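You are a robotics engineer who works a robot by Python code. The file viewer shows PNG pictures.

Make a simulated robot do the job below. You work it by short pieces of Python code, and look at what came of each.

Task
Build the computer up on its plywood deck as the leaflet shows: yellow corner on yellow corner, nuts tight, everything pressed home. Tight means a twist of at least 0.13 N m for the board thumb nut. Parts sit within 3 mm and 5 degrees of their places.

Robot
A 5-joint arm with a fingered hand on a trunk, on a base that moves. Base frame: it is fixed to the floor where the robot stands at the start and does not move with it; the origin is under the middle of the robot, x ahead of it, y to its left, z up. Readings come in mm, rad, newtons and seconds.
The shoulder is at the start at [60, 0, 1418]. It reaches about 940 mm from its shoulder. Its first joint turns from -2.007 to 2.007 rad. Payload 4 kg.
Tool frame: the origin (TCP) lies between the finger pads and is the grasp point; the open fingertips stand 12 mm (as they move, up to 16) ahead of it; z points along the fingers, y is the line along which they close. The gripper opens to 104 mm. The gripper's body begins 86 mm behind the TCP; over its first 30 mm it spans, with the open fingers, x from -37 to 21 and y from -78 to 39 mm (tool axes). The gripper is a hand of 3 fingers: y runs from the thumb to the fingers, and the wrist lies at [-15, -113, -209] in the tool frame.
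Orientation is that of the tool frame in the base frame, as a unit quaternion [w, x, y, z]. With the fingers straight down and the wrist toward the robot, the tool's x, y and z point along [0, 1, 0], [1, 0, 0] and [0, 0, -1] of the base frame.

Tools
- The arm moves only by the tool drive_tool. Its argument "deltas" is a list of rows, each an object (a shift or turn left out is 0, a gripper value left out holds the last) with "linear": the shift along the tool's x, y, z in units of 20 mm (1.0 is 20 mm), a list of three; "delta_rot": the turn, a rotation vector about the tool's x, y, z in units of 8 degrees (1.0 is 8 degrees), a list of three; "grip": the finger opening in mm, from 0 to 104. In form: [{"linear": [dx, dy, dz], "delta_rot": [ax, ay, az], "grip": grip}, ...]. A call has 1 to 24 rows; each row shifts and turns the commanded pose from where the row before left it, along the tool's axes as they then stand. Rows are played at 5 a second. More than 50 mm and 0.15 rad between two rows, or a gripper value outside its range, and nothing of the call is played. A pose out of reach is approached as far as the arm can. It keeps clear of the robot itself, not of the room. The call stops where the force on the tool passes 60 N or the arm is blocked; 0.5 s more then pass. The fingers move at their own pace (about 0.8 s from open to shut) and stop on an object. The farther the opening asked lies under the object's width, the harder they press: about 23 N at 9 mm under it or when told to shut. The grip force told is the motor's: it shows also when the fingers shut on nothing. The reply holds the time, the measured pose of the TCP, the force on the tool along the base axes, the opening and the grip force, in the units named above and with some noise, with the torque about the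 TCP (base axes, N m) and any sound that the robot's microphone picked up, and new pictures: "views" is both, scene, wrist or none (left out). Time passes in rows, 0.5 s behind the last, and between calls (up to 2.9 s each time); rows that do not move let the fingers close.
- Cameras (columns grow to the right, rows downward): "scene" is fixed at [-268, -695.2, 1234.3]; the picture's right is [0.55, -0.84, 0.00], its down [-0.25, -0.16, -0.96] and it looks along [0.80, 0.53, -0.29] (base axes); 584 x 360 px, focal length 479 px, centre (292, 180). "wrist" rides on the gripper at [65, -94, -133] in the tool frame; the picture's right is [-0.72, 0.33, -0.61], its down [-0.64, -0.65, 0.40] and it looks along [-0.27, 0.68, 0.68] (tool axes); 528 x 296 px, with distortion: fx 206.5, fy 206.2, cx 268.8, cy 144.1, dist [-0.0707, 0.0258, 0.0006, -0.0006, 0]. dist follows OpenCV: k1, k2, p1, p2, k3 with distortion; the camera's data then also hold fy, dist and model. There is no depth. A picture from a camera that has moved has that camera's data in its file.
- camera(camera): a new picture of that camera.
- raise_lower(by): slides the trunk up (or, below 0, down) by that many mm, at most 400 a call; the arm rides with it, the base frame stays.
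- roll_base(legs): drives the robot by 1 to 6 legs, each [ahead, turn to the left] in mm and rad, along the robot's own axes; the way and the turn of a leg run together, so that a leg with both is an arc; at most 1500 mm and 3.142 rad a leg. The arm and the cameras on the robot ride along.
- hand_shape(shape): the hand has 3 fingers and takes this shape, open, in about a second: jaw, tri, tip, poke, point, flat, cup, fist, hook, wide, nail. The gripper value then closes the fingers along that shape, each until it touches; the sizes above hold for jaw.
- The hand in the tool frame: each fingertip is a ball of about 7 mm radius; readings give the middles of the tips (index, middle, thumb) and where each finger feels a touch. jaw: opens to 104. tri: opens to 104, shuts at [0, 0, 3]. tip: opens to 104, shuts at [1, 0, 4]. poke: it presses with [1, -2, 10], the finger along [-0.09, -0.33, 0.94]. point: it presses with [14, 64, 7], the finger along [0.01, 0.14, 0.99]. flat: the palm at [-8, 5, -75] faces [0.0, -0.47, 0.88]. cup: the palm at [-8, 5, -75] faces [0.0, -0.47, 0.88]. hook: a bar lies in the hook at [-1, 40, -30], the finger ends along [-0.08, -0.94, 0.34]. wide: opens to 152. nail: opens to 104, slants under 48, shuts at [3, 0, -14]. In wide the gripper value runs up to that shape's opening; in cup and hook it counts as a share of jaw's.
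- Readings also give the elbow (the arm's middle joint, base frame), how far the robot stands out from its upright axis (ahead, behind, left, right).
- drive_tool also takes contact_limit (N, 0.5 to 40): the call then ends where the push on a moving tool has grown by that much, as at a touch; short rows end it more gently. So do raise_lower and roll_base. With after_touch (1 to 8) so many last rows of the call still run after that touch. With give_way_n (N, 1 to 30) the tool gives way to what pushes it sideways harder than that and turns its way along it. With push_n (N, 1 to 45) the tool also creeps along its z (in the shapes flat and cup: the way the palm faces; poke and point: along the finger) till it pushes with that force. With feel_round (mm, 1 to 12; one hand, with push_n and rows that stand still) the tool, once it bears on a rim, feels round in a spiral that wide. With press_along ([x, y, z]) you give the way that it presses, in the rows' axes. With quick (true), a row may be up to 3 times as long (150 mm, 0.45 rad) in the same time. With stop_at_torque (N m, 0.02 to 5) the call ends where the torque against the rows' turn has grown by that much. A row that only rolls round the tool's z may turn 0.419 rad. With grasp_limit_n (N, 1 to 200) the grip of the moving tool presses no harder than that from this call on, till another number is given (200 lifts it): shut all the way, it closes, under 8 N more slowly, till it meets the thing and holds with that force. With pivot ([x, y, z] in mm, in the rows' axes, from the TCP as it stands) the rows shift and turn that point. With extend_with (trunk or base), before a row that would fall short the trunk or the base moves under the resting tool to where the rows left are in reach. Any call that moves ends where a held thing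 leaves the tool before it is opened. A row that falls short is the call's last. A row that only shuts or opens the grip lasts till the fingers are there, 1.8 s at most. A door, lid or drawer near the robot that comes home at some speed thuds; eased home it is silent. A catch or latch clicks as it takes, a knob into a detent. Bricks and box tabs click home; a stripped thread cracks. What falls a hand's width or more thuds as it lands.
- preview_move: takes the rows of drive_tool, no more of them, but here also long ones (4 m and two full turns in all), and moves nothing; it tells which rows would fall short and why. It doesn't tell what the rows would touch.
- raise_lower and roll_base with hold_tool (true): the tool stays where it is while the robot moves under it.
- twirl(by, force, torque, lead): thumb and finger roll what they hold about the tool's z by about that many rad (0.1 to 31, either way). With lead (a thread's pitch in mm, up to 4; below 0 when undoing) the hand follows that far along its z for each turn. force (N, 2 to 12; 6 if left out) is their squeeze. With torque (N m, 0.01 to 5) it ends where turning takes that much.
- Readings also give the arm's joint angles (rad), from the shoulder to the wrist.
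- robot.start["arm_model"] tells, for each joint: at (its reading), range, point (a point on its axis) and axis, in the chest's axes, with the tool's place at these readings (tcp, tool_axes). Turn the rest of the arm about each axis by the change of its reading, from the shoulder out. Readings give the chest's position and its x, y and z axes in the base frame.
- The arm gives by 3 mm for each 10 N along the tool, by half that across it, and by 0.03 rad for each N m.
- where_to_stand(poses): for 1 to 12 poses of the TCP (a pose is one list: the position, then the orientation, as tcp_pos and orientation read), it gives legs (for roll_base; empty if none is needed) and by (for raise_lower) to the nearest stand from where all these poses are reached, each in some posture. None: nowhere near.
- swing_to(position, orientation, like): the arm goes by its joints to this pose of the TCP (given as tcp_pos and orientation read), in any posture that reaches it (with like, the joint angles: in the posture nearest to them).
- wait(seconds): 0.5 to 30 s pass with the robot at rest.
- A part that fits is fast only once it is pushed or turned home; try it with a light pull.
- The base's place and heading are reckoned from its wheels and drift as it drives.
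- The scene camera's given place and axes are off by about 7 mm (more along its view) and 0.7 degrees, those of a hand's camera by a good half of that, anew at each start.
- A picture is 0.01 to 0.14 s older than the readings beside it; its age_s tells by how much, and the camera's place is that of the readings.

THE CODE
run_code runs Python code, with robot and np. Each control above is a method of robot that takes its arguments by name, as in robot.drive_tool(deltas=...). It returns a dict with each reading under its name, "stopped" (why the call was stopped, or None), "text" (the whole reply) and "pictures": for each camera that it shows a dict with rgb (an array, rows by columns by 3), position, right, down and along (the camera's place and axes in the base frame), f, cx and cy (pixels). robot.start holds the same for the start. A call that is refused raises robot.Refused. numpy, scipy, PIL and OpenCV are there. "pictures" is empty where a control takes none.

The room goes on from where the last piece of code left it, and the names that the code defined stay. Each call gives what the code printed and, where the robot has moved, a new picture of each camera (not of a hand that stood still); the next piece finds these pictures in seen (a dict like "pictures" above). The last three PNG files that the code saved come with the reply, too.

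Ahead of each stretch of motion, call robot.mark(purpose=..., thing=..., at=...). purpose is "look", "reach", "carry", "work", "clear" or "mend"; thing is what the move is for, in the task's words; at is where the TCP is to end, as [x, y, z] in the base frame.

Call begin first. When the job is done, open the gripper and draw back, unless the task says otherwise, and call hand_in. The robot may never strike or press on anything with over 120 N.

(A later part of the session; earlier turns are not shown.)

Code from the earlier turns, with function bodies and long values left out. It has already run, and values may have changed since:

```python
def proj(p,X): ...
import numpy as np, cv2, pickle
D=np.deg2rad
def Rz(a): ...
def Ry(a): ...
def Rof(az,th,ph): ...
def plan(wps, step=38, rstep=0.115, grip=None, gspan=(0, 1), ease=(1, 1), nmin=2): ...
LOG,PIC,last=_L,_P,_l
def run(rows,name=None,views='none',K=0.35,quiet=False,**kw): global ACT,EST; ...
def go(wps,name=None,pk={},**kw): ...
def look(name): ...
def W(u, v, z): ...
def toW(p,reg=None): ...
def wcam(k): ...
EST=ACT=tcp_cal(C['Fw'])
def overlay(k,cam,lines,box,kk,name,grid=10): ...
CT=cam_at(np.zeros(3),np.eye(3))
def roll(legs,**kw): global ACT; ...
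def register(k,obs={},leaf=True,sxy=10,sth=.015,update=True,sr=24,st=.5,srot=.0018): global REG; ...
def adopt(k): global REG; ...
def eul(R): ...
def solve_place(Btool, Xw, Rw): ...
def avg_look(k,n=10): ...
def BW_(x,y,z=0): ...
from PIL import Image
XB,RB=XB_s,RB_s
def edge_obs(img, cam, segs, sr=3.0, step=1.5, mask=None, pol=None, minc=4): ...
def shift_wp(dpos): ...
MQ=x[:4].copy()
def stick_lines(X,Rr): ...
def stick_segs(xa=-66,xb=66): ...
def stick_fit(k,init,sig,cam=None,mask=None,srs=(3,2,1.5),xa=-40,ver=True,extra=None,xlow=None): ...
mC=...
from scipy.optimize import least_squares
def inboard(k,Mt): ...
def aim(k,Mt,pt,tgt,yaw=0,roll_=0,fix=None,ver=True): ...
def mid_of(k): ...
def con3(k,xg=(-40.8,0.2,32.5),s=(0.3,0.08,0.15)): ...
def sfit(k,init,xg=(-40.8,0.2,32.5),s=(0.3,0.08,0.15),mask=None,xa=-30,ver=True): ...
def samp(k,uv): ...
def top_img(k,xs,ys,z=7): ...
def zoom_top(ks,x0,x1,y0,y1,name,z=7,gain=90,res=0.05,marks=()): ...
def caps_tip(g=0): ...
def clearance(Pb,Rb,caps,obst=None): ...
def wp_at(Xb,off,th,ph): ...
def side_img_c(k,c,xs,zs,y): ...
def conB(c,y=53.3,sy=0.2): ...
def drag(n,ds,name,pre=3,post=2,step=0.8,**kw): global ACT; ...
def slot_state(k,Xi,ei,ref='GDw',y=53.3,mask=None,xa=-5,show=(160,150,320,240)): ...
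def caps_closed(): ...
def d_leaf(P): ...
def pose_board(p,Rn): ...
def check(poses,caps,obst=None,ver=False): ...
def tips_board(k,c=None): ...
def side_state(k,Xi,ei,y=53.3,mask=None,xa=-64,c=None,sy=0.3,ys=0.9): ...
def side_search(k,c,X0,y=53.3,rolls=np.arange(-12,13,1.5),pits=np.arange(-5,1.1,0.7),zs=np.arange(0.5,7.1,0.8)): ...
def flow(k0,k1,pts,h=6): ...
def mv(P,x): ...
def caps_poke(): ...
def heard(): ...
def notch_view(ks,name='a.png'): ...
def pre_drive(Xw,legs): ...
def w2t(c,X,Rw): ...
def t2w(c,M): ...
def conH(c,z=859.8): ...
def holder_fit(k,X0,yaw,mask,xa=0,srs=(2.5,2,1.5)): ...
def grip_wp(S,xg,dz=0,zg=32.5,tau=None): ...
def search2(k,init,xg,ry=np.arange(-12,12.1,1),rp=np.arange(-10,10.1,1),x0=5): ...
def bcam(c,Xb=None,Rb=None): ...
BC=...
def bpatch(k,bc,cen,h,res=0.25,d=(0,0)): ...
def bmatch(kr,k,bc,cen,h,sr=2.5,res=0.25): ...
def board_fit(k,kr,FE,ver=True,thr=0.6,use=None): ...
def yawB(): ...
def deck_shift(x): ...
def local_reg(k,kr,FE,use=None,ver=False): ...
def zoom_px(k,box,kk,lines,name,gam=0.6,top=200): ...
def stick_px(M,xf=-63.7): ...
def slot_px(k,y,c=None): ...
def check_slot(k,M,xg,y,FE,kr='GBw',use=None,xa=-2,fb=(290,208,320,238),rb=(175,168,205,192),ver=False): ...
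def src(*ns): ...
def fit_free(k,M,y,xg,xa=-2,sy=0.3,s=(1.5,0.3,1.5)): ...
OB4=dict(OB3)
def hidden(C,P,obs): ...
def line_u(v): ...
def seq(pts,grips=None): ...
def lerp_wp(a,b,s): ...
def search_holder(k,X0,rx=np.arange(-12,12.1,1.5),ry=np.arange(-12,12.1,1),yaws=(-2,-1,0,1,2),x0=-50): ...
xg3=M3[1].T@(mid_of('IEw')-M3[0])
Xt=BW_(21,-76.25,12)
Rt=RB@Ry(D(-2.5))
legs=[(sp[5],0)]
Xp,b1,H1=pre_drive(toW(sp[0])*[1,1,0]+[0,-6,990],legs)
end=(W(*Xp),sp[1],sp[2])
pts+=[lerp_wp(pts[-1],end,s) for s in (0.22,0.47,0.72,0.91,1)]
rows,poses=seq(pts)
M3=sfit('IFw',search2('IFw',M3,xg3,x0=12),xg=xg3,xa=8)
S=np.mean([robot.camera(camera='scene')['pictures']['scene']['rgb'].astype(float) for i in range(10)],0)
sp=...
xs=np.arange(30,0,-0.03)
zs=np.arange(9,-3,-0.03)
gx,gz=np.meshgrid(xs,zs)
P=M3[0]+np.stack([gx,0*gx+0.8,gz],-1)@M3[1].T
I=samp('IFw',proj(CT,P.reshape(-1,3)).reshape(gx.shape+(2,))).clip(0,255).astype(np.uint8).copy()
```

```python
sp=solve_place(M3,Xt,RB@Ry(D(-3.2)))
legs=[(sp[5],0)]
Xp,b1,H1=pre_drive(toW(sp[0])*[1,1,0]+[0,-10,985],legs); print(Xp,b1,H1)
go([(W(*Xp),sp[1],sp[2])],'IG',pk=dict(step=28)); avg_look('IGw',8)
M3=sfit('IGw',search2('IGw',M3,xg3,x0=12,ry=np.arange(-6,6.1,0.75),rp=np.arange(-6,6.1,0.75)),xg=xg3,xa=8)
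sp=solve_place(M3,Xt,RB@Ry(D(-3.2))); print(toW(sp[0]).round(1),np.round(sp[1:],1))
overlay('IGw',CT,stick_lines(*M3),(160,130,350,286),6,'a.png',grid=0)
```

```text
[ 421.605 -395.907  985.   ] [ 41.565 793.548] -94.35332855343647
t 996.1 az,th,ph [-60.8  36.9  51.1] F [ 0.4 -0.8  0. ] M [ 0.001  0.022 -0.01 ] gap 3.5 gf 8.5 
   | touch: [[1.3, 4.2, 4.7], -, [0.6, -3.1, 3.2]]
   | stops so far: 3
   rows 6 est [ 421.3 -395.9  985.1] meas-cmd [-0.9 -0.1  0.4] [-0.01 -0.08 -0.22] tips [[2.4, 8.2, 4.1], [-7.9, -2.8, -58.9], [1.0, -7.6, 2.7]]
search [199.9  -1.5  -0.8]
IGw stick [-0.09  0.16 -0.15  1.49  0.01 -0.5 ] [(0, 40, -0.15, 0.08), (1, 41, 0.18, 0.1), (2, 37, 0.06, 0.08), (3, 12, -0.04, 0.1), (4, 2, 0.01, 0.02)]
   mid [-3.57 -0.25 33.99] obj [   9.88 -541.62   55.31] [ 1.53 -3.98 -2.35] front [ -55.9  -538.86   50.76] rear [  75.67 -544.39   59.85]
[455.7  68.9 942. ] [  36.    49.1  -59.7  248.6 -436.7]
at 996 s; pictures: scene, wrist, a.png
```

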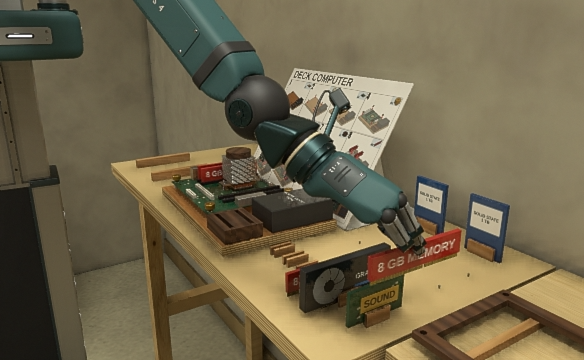

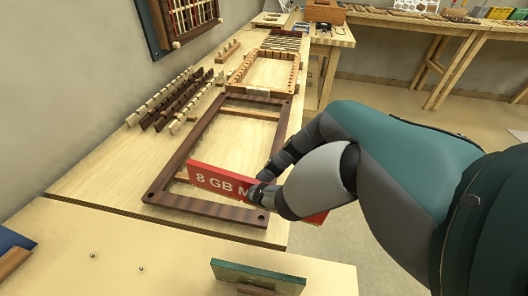

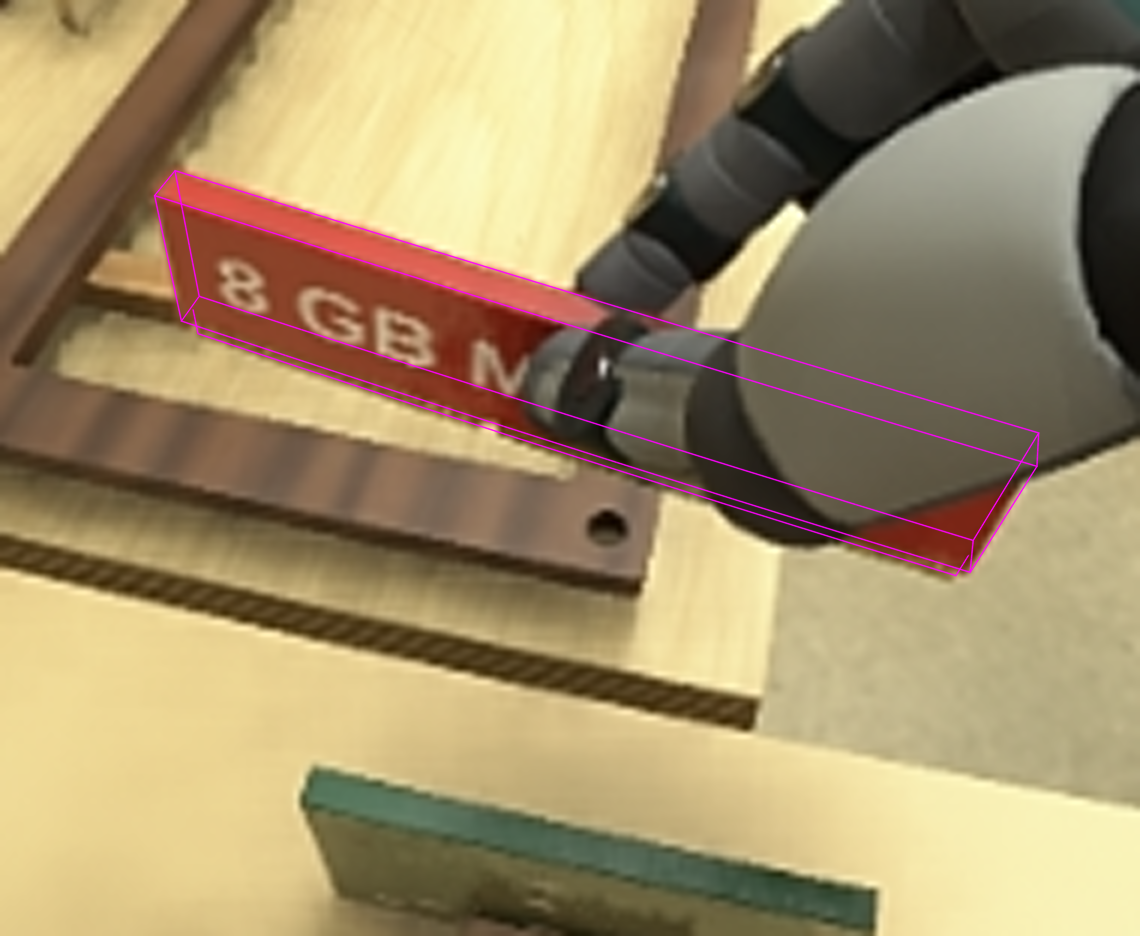

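```python
roll([(-440,0)]); look('IH'); avg_look('IHw',8)
register('IHw',update=False)
M3=sfit('IHw',search2('IHw',M3,xg3,x0=12,ry=np.arange(-6,6.1,0.75),rp=np.arange(-6,6.1,0.75)),xg=xg3,xa=8)
Image.fromarray(PIC['IHw']['rgb']).resize((1320,740),Image.LANCZOS).save('a.png')
xs=np.arange(110,-100,-0.2); ys=np.arange(-130,0,0.2)
I=np.clip(255*(np.clip(top_img('IHw',xs,ys,7),0,255)/140)**0.7,0,255).astype(np.uint8).copy()
for y in (-53.25,-76.25):
    for x in (88,60,33.4,0,-44.3): cv2.drawMarker(I,(int((110-x)/0.2),int((y+130)/0.2)),(255,0,255),cv2.MARKER_CROSS,7,1)
Image.fromarray(I).save('b.png')
```

```text
t 999.1 az,th,ph [-60.7  36.9  51.1] F [-0.4  1.   0.2] M [-0.003  0.032 -0.01 ] gap 4.2 gf 7.9 
   | touch: [[0.9, 4.9, 2.9], -, [0.9, -3.1, 2.5]]
   | stops so far: 3
   base [ 39.2 779. ] H -94.17 shoulder [  34.7  719.2 1358.1] tcp [456.6  44.8 986.3] [737.0, 286.0, 484.0, 326.0]
reg IHw leaf 39 drift [0.8 1.9] 0.27 extra [-0.02  0.57  0.48] [ 1.2 -1.1  1.3] rms 0.09 []
   tcp [452.3  40.9 986.3] shoulder [  34.7  719.2 1358.1] H -94.17
search [195.8   0.   -0.8]
IHw stick [-0.16 -0.02 -0.01 -0.45 -0.22  0.04] [(0, 40, -0.19, 0.04), (1, 41, 0.15, 0.08), (2, 37, 0.02, 0.1), (3, 12, -0.04, 0.08), (4, 2, -0.04, 0.01)]
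   mid [-3.5  -0.18 33.81] obj [  18.83 -103.54   55.7 ] [ 1.11 -4.96 -2.58] front [ -46.85 -100.52   50.02] rear [  84.52 -106.56   61.38]
at 999 s; pictures: scene, wrist, a.png, b.png
```

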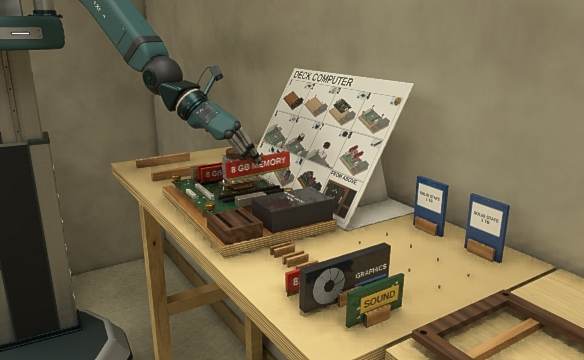

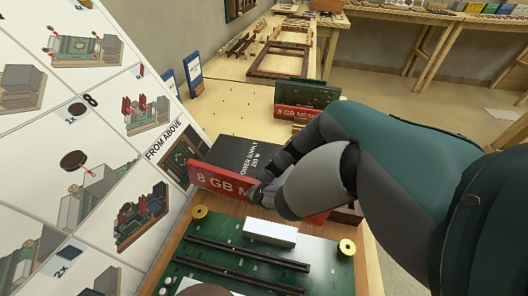

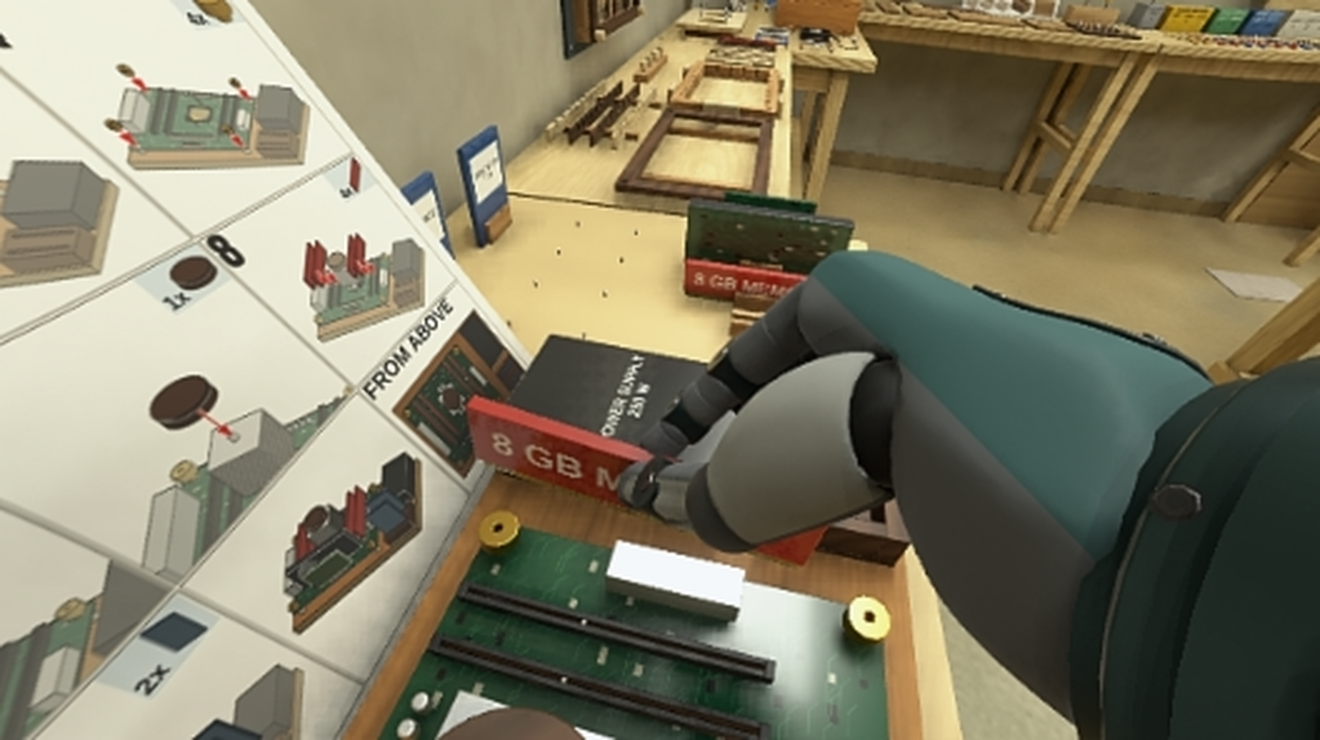

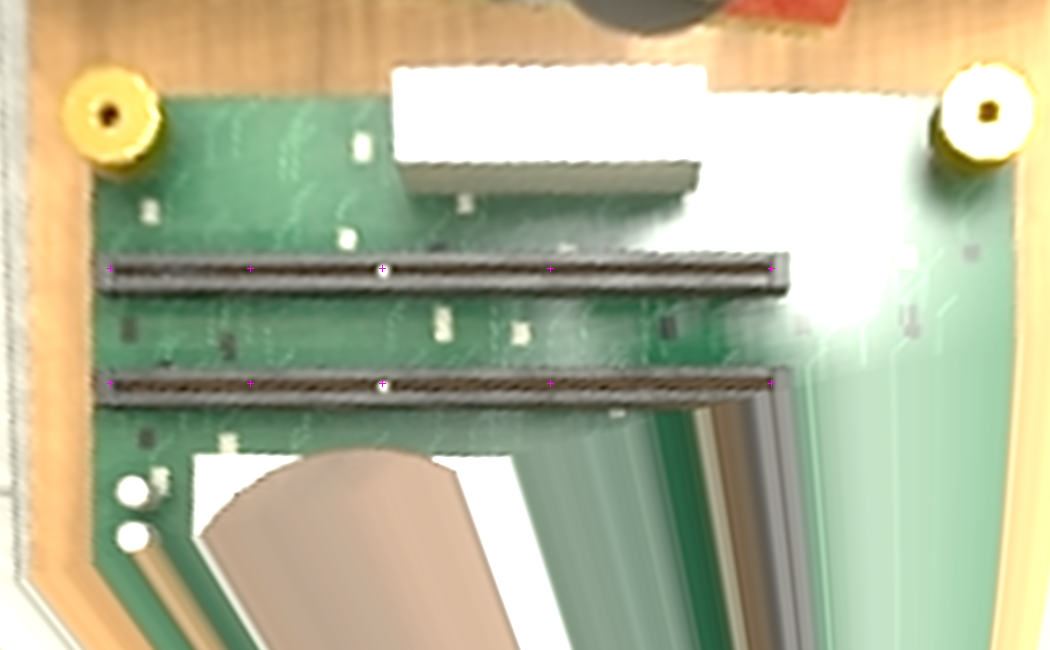

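```python
k='IHw'; adopt(k); ACT=EST
BC[k]=bcam(wcam(k))
def prof_y(k,y,x0,x1,z=7):
    xs=np.arange(x0,x1,0.25); ys=np.arange(y-5,y+5,0.05); I=top_img(k,xs,ys,z); I=I if I.shape[0]==len(ys) else I.transpose(1,0,2)
    g=I[...,2].mean(1) ; return ys,g
import matplotlib
for y in (-76.25,-53.25):
    for x0,x1 in ((65,85),(40,60),(5,28),(-20,0),(-42,-22)):
        ys,g=prof_y(k,y,x0,x1); m=(np.abs(ys-y)<2.2); i=np.argmin(np.where(m,g,1e9))
        l=i-np.argmax(g[i::-1][:60]); r=i+np.argmax(g[i:i+60]); print(y,(x0,x1),'min at %.2f'%ys[i],'rims %.2f %.2f'%(ys[l],ys[r]),'mid %.2f'%((ys[l]+ys[r])/2),g[[l,i,r]].round(0))
    xs=np.arange(28,39,0.05); ys=np.arange(y-2,y+2,0.05); I=top_img(k,xs,ys,6.2).mean(-1); I=I if I.shape[0]==len(ys) else I.T
    w=np.clip(I-np.percentile(I,60)-10,0,None); print('key',(w.sum(0)@xs/w.sum()).round(2),(w.sum(1)@ys/w.sum()).round(2))
zoom_top((k,),-50,95,-84,-46,'b.png',res=0.11,marks=[(x,y) for y in (-53.25,-76.25) for x in (88,60,33.4,0,-44.3)])
FE_R=[('nutBR',(85,-104,14.4),(10,10),'xy'),('nutFR',(-85,-104,14.4),(10,10),'xy'),('end53',(87,-53,7),(6,5),'xy'),('g53a',(68,-53,7),(8,3.5),'y'),('key53',(33.4,-53,7),(3,2.5),'xy'),('g53b',(10,-53,7),(10,3.5),'y'),('f53',(-44,-54.5,7),(6,3.5),'xy'),
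('end76',(87,-75,7),(6,4),'xy'),('f76',(-44,-75,7),(6,4),'xy'),('m1',(21,-65,0),(4,4),'xy'),('m2',(5,-63.5,0),(4,4),'xy'),('m3',(82,-89,0),(4,4),'xy')]
print(board_fit(k,k,FE_R))
w=aim(k,M3,(-66,0,0),(-45.1,-76.25,13))
```

```text
tcp [452.   41.  985.4] dz -0.9
Traceback (most recent call last):
  File "code406", line 6, in <module>
    import matplotlib
ModuleNotFoundError: No module named 'matplotlib'
at 999 s; pictures: none, as the robot has not moved
```

```python
k='IHw'
for y in (-76.25,-53.25):
    for x0,x1 in ((65,85),(40,60),(5,28),(-20,0),(-42,-22)):
        ys,g=prof_y(k,y,x0,x1); m=(np.abs(ys-y)<2.2); i=np.argmin(np.where(m,g,1e9))
        l=i-np.argmax(g[i::-1][:60]); r=i+np.argmax(g[i:i+60]); print(y,(x0,x1),'min at %.2f'%ys[i],'rims %.2f %.2f'%(ys[l],ys[r]),'mid %.2f'%((ys[l]+ys[r])/2),g[[l,i,r]].round(0))
    xs=np.arange(28,39,0.05); ys=np.arange(y-2,y+2,0.05); I=top_img(k,xs,ys,6.2).mean(-1); I=I if I.shape[0]==len(ys) else I.T
    w=np.clip(I-np.percentile(I,60)-10,0,None); print('key',(w.sum(0)@xs/w.sum()).round(2),(w.sum(1)@ys/w.sum()).round(2))
zoom_top((k,),-50,95,-84,-46,'b.png',res=0.11,marks=[(x,y) for y in (-53.25,-76.25) for x in (88,60,33.4,0,-44.3)])
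FE_R=[('nutBR',(85,-104,14.4),(10,10),'xy'),('nutFR',(-85,-104,14.4),(10,10),'xy'),('end53',(87,-53,7),(6,5),'xy'),('g53a',(68,-53,7),(8,3.5),'y'),('key53',(33.4,-53,7),(3,2.5),'xy'),('g53b',(10,-53,7),(10,3.5),'y'),('f53',(-44,-54.5,7),(6,3.5),'xy'),
('end76',(87,-75,7),(6,4),'xy'),('f76',(-44,-75,7),(6,4),'xy'),('m1',(21,-65,0),(4,4),'xy'),('m2',(5,-63.5,0),(4,4),'xy'),('m3',(82,-89,0),(4,4),'xy')]
print(board_fit(k,k,FE_R))
w=aim(k,M3,(-66,0,0),(-45.1,-76.25,13))
```

```text
-76.25 (65, 85) min at -76.00 rims -78.25 -73.60 mid -75.93 [55. 17. 58.]
-76.25 (40, 60) min at -76.00 rims -78.35 -73.70 mid -76.03 [64.  7. 67.]
-76.25 (5, 28) min at -76.20 rims -78.50 -73.80 mid -76.15 [73.  9. 72.]
-76.25 (-20, 0) min at -76.30 rims -78.50 -73.95 mid -76.23 [79.  9. 78.]
-76.25 (-42, -22) min at -76.40 rims -79.35 -74.00 mid -76.68 [85.  8. 78.]
key 33.56 -76.08
-53.25 (65, 85) min at -52.55 rims -55.20 -50.60 mid -52.90 [50. 12. 52.]
-53.25 (40, 60) min at -52.60 rims -55.30 -50.70 mid -53.00 [56. 13. 58.]
-53.25 (5, 28) min at -52.60 rims -55.45 -50.85 mid -53.15 [57. 13. 57.]
-53.25 (-20, 0) min at -52.75 rims -55.50 -50.90 mid -53.20 [54. 15. 59.]
-53.25 (-42, -22) min at -52.70 rims -55.65 -51.10 mid -53.38 [55. 14. 52.]
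key 33.63 -52.93
   nutBR [ 0. -0.] 1.0
   nutFR [0. 0.] 1.0
   end53 [-0. -0.] 1.0
   g53a [-0.   -0.01] 1.0
   key53 [0. 0.] 1.0
   g53b [-0. -0.] 1.0
   f53 [0. 0.] 1.0
   end76 [-0.  0.] 1.0
   f76 [ 0. -0.] 1.0
   m1 [ 0. -0.] 1.0
   m2 [0.   0.01] 1.0
   m3 [0.   0.01] 1.0
board shift [0. 0. 0.] res [ 0.    0.    0.   -0.    0.    0.    0.01  0.   -0.    0.   -0.   -0.    0.   -0.   -0.    0.   -0.    0.   -0.   -0.01 -0.   -0.01]
[0. 0. 0.]
aim tcp [455.9  68.5 948.2] d [  4.   27.5 -38.1] th,ph [36.4 49.2] obj [ 20.7 -76.3  17.5] [ 0.   -3.87  0.  ] res 0.0
at 999 s; pictures: b.png
```

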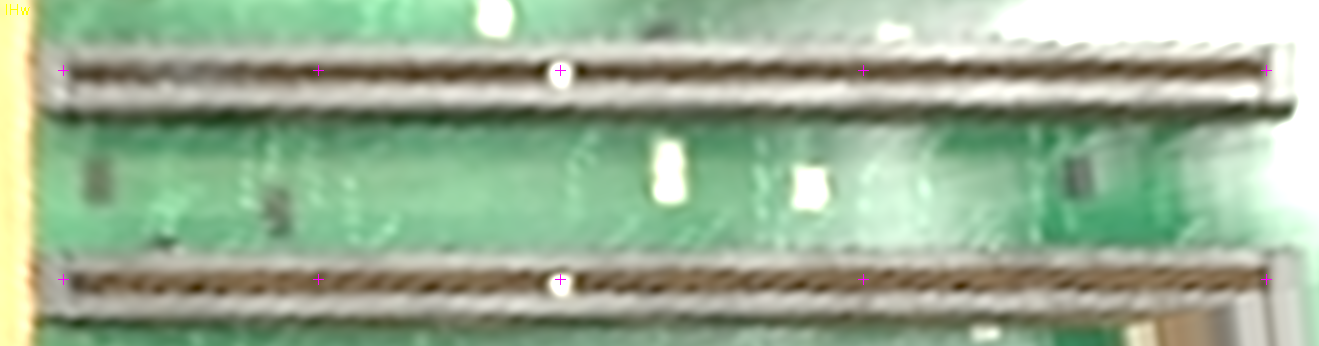

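```python
w=aim('IHw',M3,(-66,0,0),(-44.95,-76.4,11.5),yaw=0.24,roll_=1.0)
w1=aim('IHw',M3,(-66,0,0),(-44.95,-79,27),yaw=0.24,roll_=1.0)
rows,poses=plan([w1,w],step=12); check(poses,caps_tip(5),OB4)
run(rows,'II'); avg_look('IIw',8)
def chk(k,M,xg,y,kr='IHw',FE=FE_R,use=None,xa=8,ver=False,free=False):
    PIC[k]['fix']=dict(local_reg(k,kr,FE,use=use,ver=ver))
    M=sfit(k,search2(k,M,xg,ry=np.arange(-6,6.1,0.75),rp=np.arange(-6,6.1,0.75),x0=xa+4),xg=xg,xa=xa)
    X,R=inboard(k,M); print('   notch',(X+R@[12.5,0,0]).round(2))
    a=zoom_px(k,(300,205,336,238),18,stick_px(M,-65.6)+slot_px(k,y),None,top=255); b=zoom_px(k,(178,170,214,200),18,stick_px(M,-65.6)+slot_px(k,y),None,top=160)
    w_=min(a.shape[1],b.shape[1]); Image.fromarray(np.vstack([a[:,:w_],b[:,:w_]])).save('a.png')
    zoom_top((k,),-50,95,y-12,y+8,'b.png',res=0.11,marks=[(33.5,y),(88,y),(-44.3,y),(0,y),(60,y)])
    return M
M3=chk('IIw',M3,xg3,-76.2,ver=True)
```

```text
aim tcp [456.8  67.9 945.6] d [  4.8  26.9 -40.7] th,ph [37.8 48.7] obj [ 21.  -76.1  14.7] [ 1.01 -2.81  0.26] res 0.0
aim tcp [456.7  65.3 961. ] d [  4.8  24.3 -25.3] th,ph [37.9 48.6] obj [ 21.  -78.7  30.1] [ 1.01 -2.66  0.26] res 0.0
clearance {'sink': (8.8, 7, 5), 'fan': (14.9, 7, 5), 'port': (124.4, 9, 5), 'leaf': (131.1, 5, 5), 'stick1': (89.2, 9, 5), 'stick2': (103.6, 9, 5), 'pwr': (29.3, 0, 5), 'psu': (49.1, 3, 5)}
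t 1000.7 az,th,ph [-59.5  38.1  48.7] F [-0.5  0.4 -0.1] M [ 0.022 -0.001 -0.01 ] gap 4.5 gf 8.0 
   | touch: [[1.1, 3.5, 2.3], -, [0.4, -3.2, 2.9]]
   | stops so far: 3
   rows 6 est [456.6  67.6 945.4] meas-cmd [-0.5 -1.  -0.6] [ 0.26  0.17 -0.07] tips [[0.9, 7.4, 3.3], [-7.9, -2.8, -58.9], [1.0, -7.6, 2.7]]
   nutBR [2.5 2.5] 0.08
   nutFR [0.5  0.48] 0.77
   end53 [-0.25  0.1 ] 0.89
   g53a [ 0.86 -2.5 ] 0.34
   key53 [2.5  1.32] 0.37
   g53b [-2.5  -1.84] 0.59
   f53 [0.68 0.19] 0.58
   end76 [-0.21  0.08] 0.95
   f76 [0.51 0.42] 0.95
   m1 [ 0.29 -0.15] 0.89
   m2 [0.22 0.25] 0.91
   m3 [2.05 1.57] 0.46
board shift [ 0.38  0.26 -0.12] res [-0.34 -0.05  0.51 -0.02  0.43 -0.   -0.29 -0.08 -0.05  0.36  0.03 -0.  ]
search [164.   -0.8   0. ]
IIw stick [-0.23  0.08  0.07  1.58  0.8  -0.16] [(0, 40, -0.22, 0.05), (1, 41, 0.21, 0.1), (2, 37, 0.05, 0.12), (3, 9, -0.12, 0.21), (4, 2, -0.0, 0.02)]
   mid [-3.44 -0.22 33.9 ] obj [ 20.89 -76.12  14.16] [ 2.81 -1.89 -0.64] front [-45.07 -75.34  12.  ] rear [ 86.85 -76.91  16.31]
   notch [ 33.38 -76.27  14.57]
at 1001 s; pictures: scene, wrist, a.png, b.png
```

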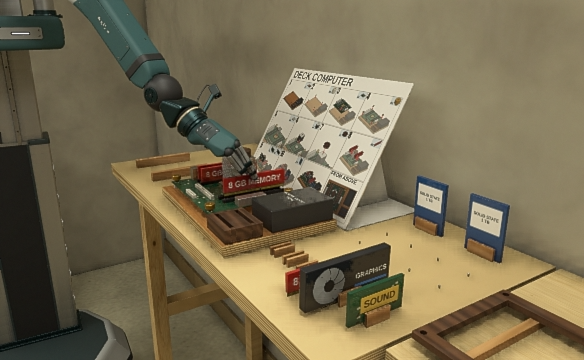

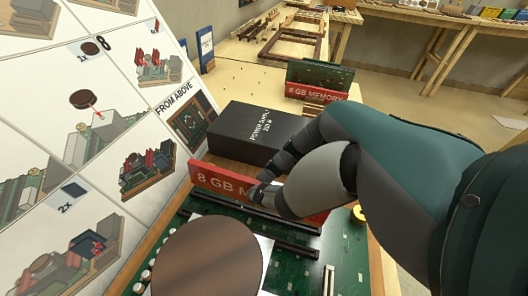

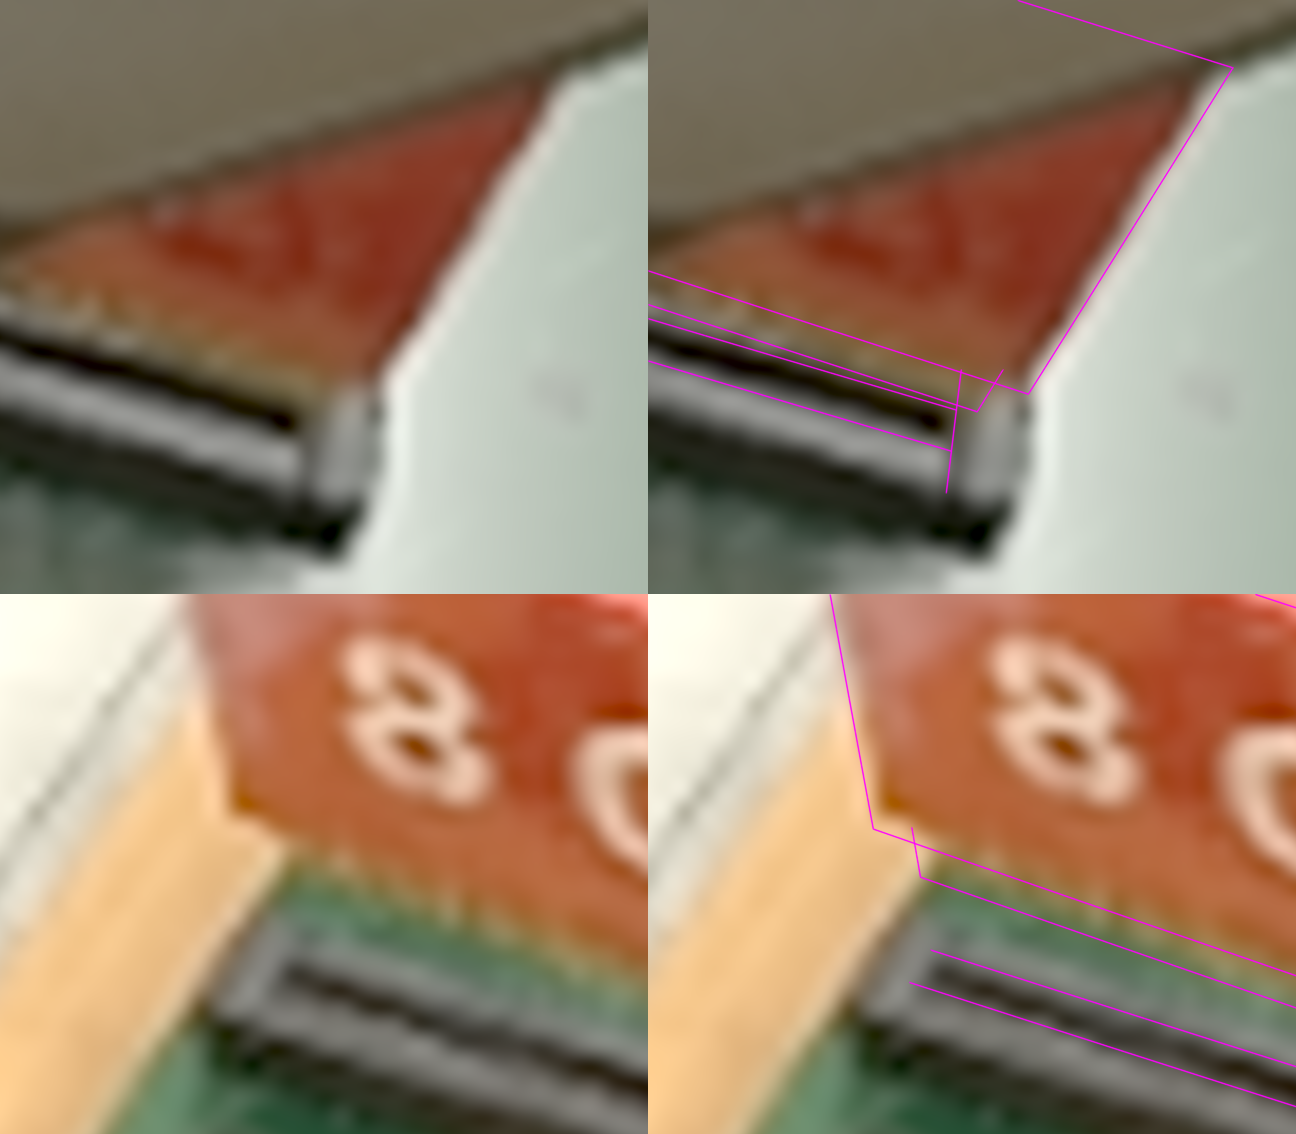

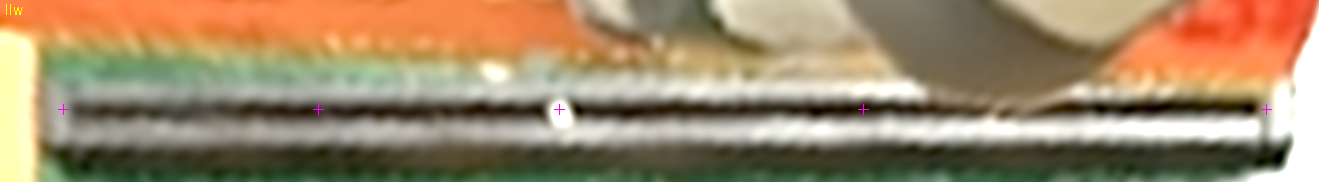

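```python
def local_reg3(k,kr,FE,use=None,ver=False,thr=0.72,reg=True):
    import io,contextlib
    if reg:
        with contextlib.redirect_stdout(io.StringIO()): register(k,update=False)
    for it in range(2):
        c=wcam(k); bc=bcam(c); C=bc['position']; A=[];b=[];nm=[]
        for n,cen,h,ax in FE:
            d,q=bmatch(kr,k,bc,cen,h)
            if q<thr or (use is not None and n not in use) or np.abs(d).max()>2.3: continue
            g=(np.array(cen[:2])-C[:2])/(cen[2]-C[2])
            if 'x' in ax: A.append([1,0,-cen[1]*np.pi/180,-g[0]]); b.append(d[0]); nm.append(n+'x')
            if 'y' in ax: A.append([0,1,cen[0]*np.pi/180,-g[1]]); b.append(d[1]); nm.append(n+'y')
        A=np.array(A);b=np.array(b)
        s=least_squares(lambda x:np.r_[A@x-b,x[2]*0.3,x[3]*0.1],np.zeros(4),loss='soft_l1',f_scale=0.12); x=s.x
        Rr=Rz(D(-x[2])); f=dict(c); f['position']=XB+Rr@(c['position']-XB-RB@[x[0],x[1],x[3]])
        for a in ('right','down','along'): f[a]=Rr@c[a]
        PIC[k]['fix']=f
        if it==0 or ver: print('  cam shift',x.round(2),dict(zip(nm,s.fun[:-2].round(2).tolist())))
    return f
def stick_fit2(k,init,xg,xa=8,front=(-63,-45),s=(0.3,0.08,0.15),ver=True,mask=None,extra=None):
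    """as sfit, with the visible piece of the lower edge at the front"""
    global stick_segs
    M=sfit(k,init,xg=xg,xa=xa,s=s,ver=False)
    img=PIC[k].get('f32',PIC[k]['rgb']).astype(float); red=(img[:,:,0]-img[:,:,1])[:,:,None]
    sg=(M[0]+M[1]@[front[0],MQ[1],MQ[2]],M[0]+M[1]@[front[1],MQ[1],MQ[2]])
    a_,b_=proj(CT,sg[0]),proj(CT,sg[1]); tn=(b_-a_)/np.linalg.norm(b_-a_); nr=np.array([-tn[1],tn[0]])
    sgn=np.sign((proj(CT,(sg[0]+sg[1])/2+M[1]@[0,0,3])-proj(CT,(sg[0]+sg[1])/2))@nr)
    o=edge_obs(red,CT,[sg],2.0,mask=None,pol=[(sgn,)],minc=4)
    Pm=np.array([[front[0]+(front[1]-front[0])*q[1],MQ[1],MQ[2]] for q in o]); U_=np.array([q[2] for q in o]); N_=np.array([q[3] for q in o])
    f1=con3(k,xg,s); fe=lambda X,R:((proj(CT,X+Pm@R.T)-U_)*N_).sum(1)
    if ver: print('   front edge n',len(o),'res before',np.median(fe(*M)).round(2),np.std(fe(*M)).round(2))
    M=stick_fit(k,M,(5,5,5,5,5,5),mask=mC,xa=xa,extra=lambda X,R:list(f1(X,R))+list(fe(X,R)/.5)+(list(extra(X,R)) if extra else []),srs=(2,1.5),ver=ver)
    X,R=inboard(k,M)
    if ver: print('   after',np.median(fe(*M)).round(2),'mid',(M[1].T@(mid_of(k)-M[0])).round(2),'obj',X.round(2),eul(R),'front',(X+R@[-66,0,0]).round(2),'rear',(X+R@[66,0,0]).round(2),'notch',(X+R@[12.5,0,0]).round(2))
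    return M
local_reg3('IIw','IHw',FE_R,ver=True)
Mx=sfit('IIw',M3,xg=xg3,xa=8); Mx=stick_fit2('IIw',M3,xg3)
def key_pos(k,y):
    xs=np.arange(30.5,36.5,0.05); ys=np.arange(y-2,y+2,0.05); I=top_img(k,xs,ys,6.2).mean(-1); I=I if I.shape[0]==len(ys) else I.T
    w=np.clip(I-np.percentile(I,65)-10,0,None); print('   key',(w.sum(0)@xs/w.sum()).round(2),(w.sum(1)@ys/w.sum()).round(2))
key_pos('IIw',-76.2)
for x0,x1 in ((65,85),(40,60),(-42,-28)):
    ys,g=prof_y('IIw',-76.2,x0,x1); i=np.argmin(np.where(np.abs(ys+76.2)<2,g,1e9)); print((x0,x1),ys[i].round(2))
```

```text
cam shift [ 0.37 -0.2  -0.09 -0.87] {'nutFRx': 0.08, 'nutFRy': 0.06, 'end53x': 0.1, 'end53y': -0.08, 'end76x': 0.02, 'end76y': 0.04, 'f76x': -0.09, 'f76y': -0.11, 'm1x': -0.15, 'm1y': 0.31, 'm2x': -0.0, 'm2y': -0.07}
  cam shift [ 0.    0.   -0.01 -0.01] {'nutFRx': 0.05, 'nutFRy': 0.05, 'end53x': 0.07, 'end53y': -0.08, 'end76x': 0.03, 'end76y': 0.05, 'f76x': -0.02, 'f76y': -0.09, 'm1x': -0.16, 'm1y': 0.33, 'm2x': -0.02, 'm2y': -0.09}
IIw stick [ 0.01  0.    0.    0.01  0.02 -0.01] [(0, 40, -0.22, 0.05), (1, 41, 0.21, 0.1), (2, 37, 0.05, 0.12), (3, 9, -0.12, 0.21), (4, 2, -0.0, 0.02)]
   mid [-3.45 -0.22 33.9 ] obj [ 20.87 -75.66  15.04] [ 2.81 -1.87 -0.67] front [-45.09 -74.83  12.9 ] rear [ 86.83 -76.49  17.17]
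   front edge n 13 res before 0.19 0.24
IIw stick [ 0.08  0.05 -0.05  0.11  0.05 -0.14] [(0, 40, -0.22, 0.05), (1, 41, 0.23, 0.08), (2, 37, 0.04, 0.12), (3, 9, -0.09, 0.21), (4, 2, -0.0, 0.02)]
   after 0.0 mid [-3.53 -0.24 33.96] obj [ 20.91 -75.58  14.98] [ 2.92 -1.82 -0.81] front [-45.05 -74.59  12.92] rear [ 86.87 -76.57  17.05] notch [ 33.41 -75.77  15.37]
   key 33.67 -76.08
(65, 85) -76.05
(40, 60) -76.05
(-42, -28) -76.45
at 1001 s; pictures: none, as the robot has not moved
```

```python
M3=Mx
for r_ in (1,2,3): w=aim('IIw',M3,(-66,0,0),(-44.95,-76.4,9.6),yaw=0.0,roll_=r_)
w=aim('IIw',M3,(-66,0,0),(-44.95,-76.4,9.6),yaw=0.0,roll_=2.0)
go([w],'IJ',pk=dict(step=1.5,nmin=3)); avg_look('IJw',10)
def chk(k,M,xg,y,kr='IHw',FE=FE_R,use=None,xa=8,ver=False,s=(0.3,0.08,0.15),front=(-63,-45),extra=None):
    local_reg3(k,kr,FE,use=use,ver=ver)
    M=stick_fit2(k,search2(k,M,xg,ry=np.arange(-6,6.1,0.75),rp=np.arange(-6,6.1,0.75),x0=xa+4),xg=xg,xa=xa,s=s,front=front,extra=extra)
    a=zoom_px(k,(300,205,336,238),18,stick_px(M,-65.6)+slot_px(k,y),None,top=255); b=zoom_px(k,(178,170,214,200),18,stick_px(M,-65.6)+slot_px(k,y),None,top=160)
    w_=min(a.shape[1],b.shape[1]); Image.fromarray(np.vstack([a[:,:w_],b[:,:w_]])).save('a.png')
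    zoom_top((k,),-50,95,y-12,y+8,'b.png',res=0.11,marks=[(33.5,y),(88,y),(-44.3,y),(0,y),(60,y)])
    return M
M3=chk('IJw',M3,xg3,-76.2); key_pos('IJw',-76.2)
```

```text
aim tcp [456.7  67.8 942.3] d [ 0.1  0.3 -3.2] th,ph [36.2 47.5] obj [ 21.  -76.4  11.8] [ 1.   -1.9   0.02] res 0.0
aim tcp [457.1  67.2 941.5] d [ 0.5 -0.4 -3.9] th,ph [37.4 47.5] obj [ 21.  -76.4  11. ] [ 2.   -1.2   0.02] res 0.0
aim tcp [457.5  66.5 940.8] d [ 0.9 -1.  -4.6] th,ph [38.6 47.4] obj [ 21.  -76.4  10.2] [ 3.   -0.53  0.01] res 0.0
aim tcp [457.1  67.2 941.5] d [ 0.5 -0.4 -3.9] th,ph [37.4 47.5] obj [ 21.  -76.4  11. ] [ 2.   -1.2   0.02] res 0.0
t 1001.8 az,th,ph [-59.5  37.7  47.6] F [ 0.2 -0.3  0.5] M [-0.017  0.015  0.04 ] gap 4.5 gf 7.6 
   | touch: [[0.8, 4.4, 2.8], -, [1.4, -2.5, 2.7]]
   | stops so far: 3
   rows 5 est [457.   67.1 941.4] meas-cmd [-0.5 -0.3 -0.3] [ 0.28  0.02 -0.21] tips [[0.9, 7.4, 3.3], [-7.9, -2.8, -58.9], [1.0, -7.6, 2.7]]
  cam shift [ 0.39 -0.23 -0.11 -0.95] {'end53x': 0.02, 'end53y': -0.02, 'end76x': 0.0, 'end76y': -0.02, 'f76x': 0.01, 'f76y': -0.06, 'm1x': -0.05, 'm1y': 1.74, 'm2x': 0.01, 'm2y': -0.02}
search [160.3   0.    0. ]
   front edge n 13 res before 0.25 0.26
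IJw stick [ 0.07  0.06 -0.08  0.12  0.02 -0.16] [(0, 40, -0.2, 0.06), (1, 41, 0.23, 0.07), (2, 37, 0.01, 0.1), (3, 8, 0.01, 0.12), (4, 2, -0.02, 0.03)]
   after -0.01 mid [-3.63 -0.27 34.02] obj [ 20.91 -76.26  11.2 ] [ 1.55 -1.24 -0.31] front [-45.07 -75.88   9.78] rear [ 86.9  -76.63  12.61] notch [ 33.41 -76.33  11.46]
   key 33.68 -76.15
at 1002 s; pictures: scene, wrist, a.png, b.png
```

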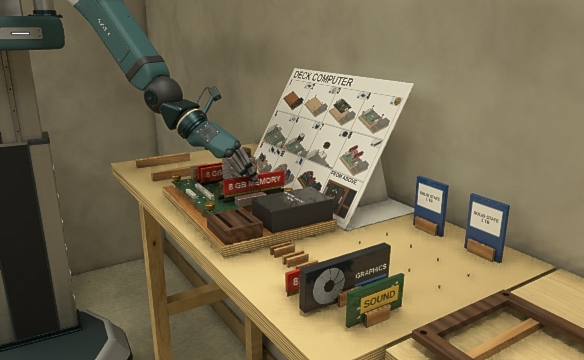

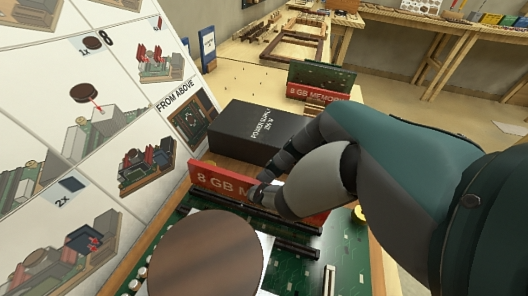

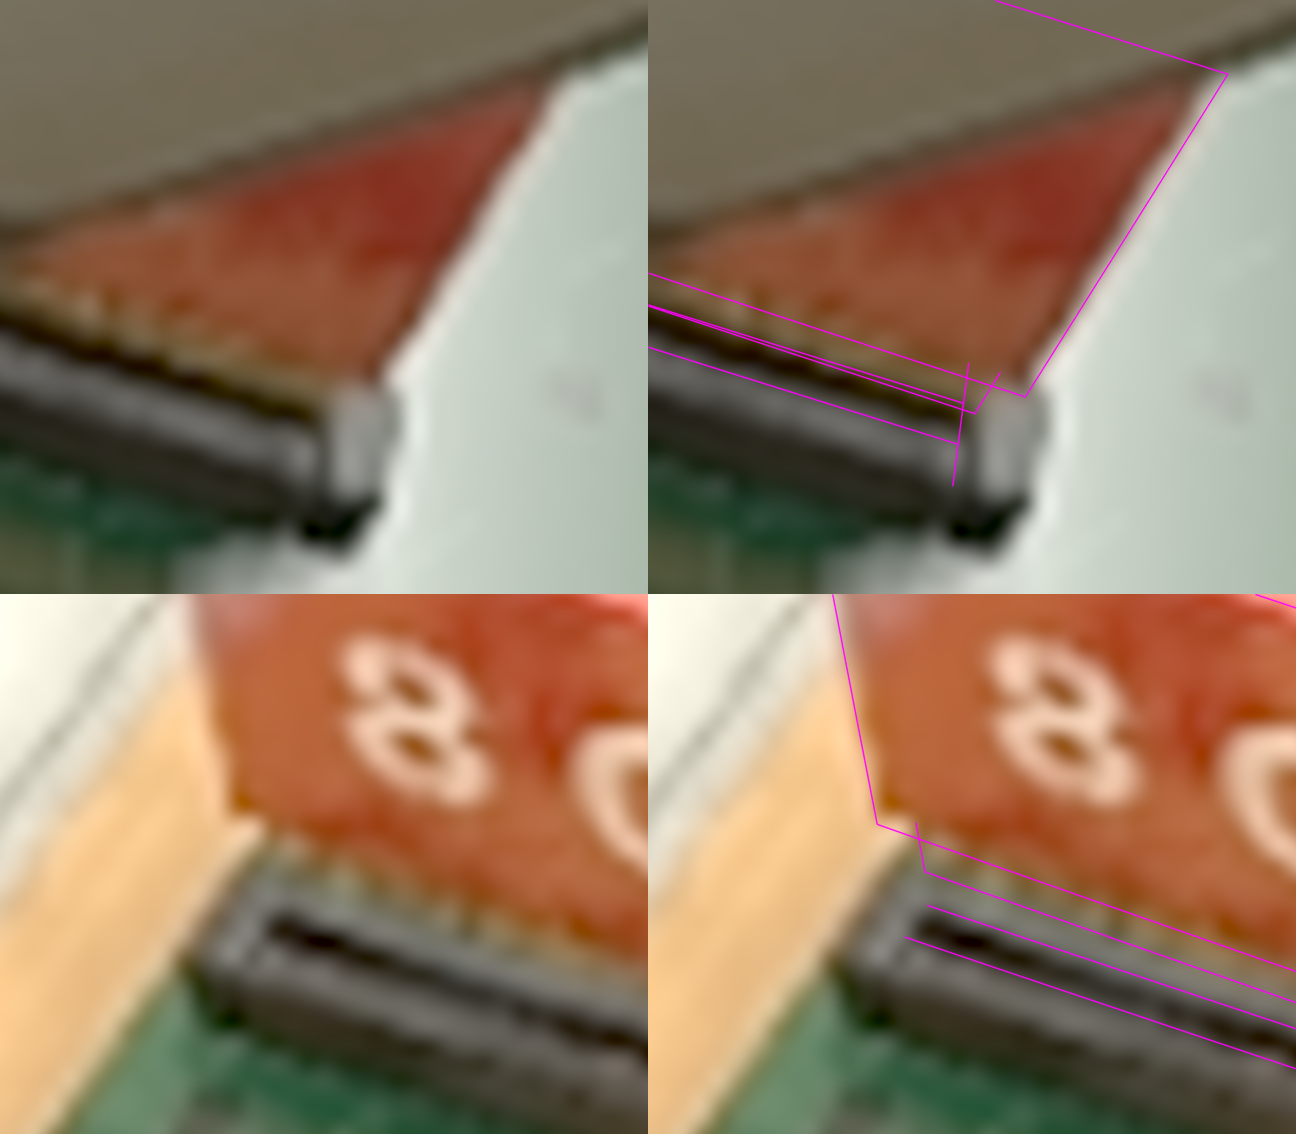

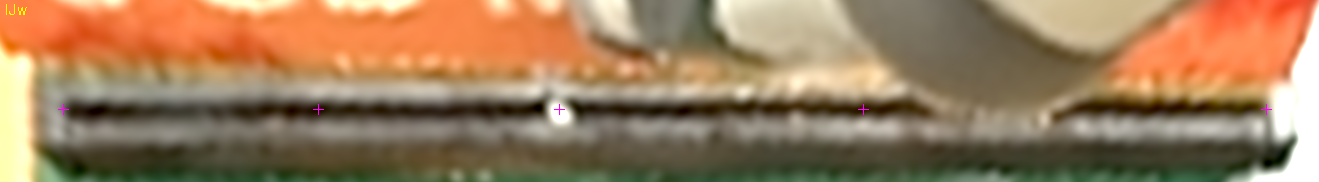

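```python
w1=aim('IJw',M3,(-66,0,0),(-44.85,-76.35,8.8),yaw=0.2,roll_=1.0)
w2=aim('IJw',M3,(-66,0,0),(-44.85,-76.35,4.6),yaw=0.2,roll_=1.0)
robot.mark(purpose='work',thing='memory stick',at=[float(x) for x in w2[0]-[0,0,4]])
rows,poses=seq([w1,w1]+[lerp_wp(w1,w2,s) for s in (0.25,0.5,0.75,1,1,1,1)])
run(rows,'IK',contact_limit=4); avg_look('IKw',10)
M3=chk('IKw',M3,xg3,-76.2)
```

```text
aim tcp [457.4  67.5 940.1] d [ 0.5  0.4 -1.3] th,ph [37.2 46.7] obj [ 21.1 -76.1   9.8] [ 1.   -0.88  0.21] res 0.0
aim tcp [457.4  67.5 935.9] d [ 0.5  0.4 -5.5] th,ph [37.2 46.7] obj [ 21.1 -76.1   5.6] [ 1.   -0.88  0.21] res 0.0
t 1003.8 az,th,ph [-59.4  37.5  46.6] F [-0.6 -0.1  0.3] M [0.011 0.026 0.01 ] gap 5.2 gf 8.0 STOP
   | touch: [[1.7, 4.6, 3.4], -, [0.6, -3.0, 2.8]]
   | stops so far: 3
   | stopped in row 7: the force on the tool changed by as much as was asked; the commanded pose now lies on the row's line, as far along as the tool got
   rows 9 est [456.9  67.6 937. ] meas-cmd [-0.5  0.1  1. ] [ 0.08  0.14 -0.02] tips [[1.9, 7.3, 3.3], [-7.9, -2.8, -58.9], [0.7, -9.4, 2.8]]
  cam shift [-3.74 -4.29  3.2   1.3 ] {'end53x': -0.01, 'end53y': -0.07, 'end76x': 1.39, 'end76y': -0.06, 'm3x': -0.34, 'm3y': 1.21}
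search [153.7  -2.2  -0.8]
   front edge n 13 res before -0.33 0.19
IKw stick [-0.07 -0.02  0.14 -0.07  0.05  0.11] [(0, 40, -0.21, 0.07), (1, 40, 0.12, 0.09), (2, 37, 0.05, 0.06), (3, 6, -0.06, 0.16), (4, 2, -0.14, 0.0)]
   after -0.08 mid [-3.47 -0.12 32.92] obj [ 20.98 -73.15   5.94] [ 0.81 -0.67 -4.92] front [-44.77 -67.48   5.21] rear [ 86.74 -78.81   6.67] notch [ 33.44 -74.22   6.07]
at 1004 s; pictures: scene, wrist, a.png, b.png
```

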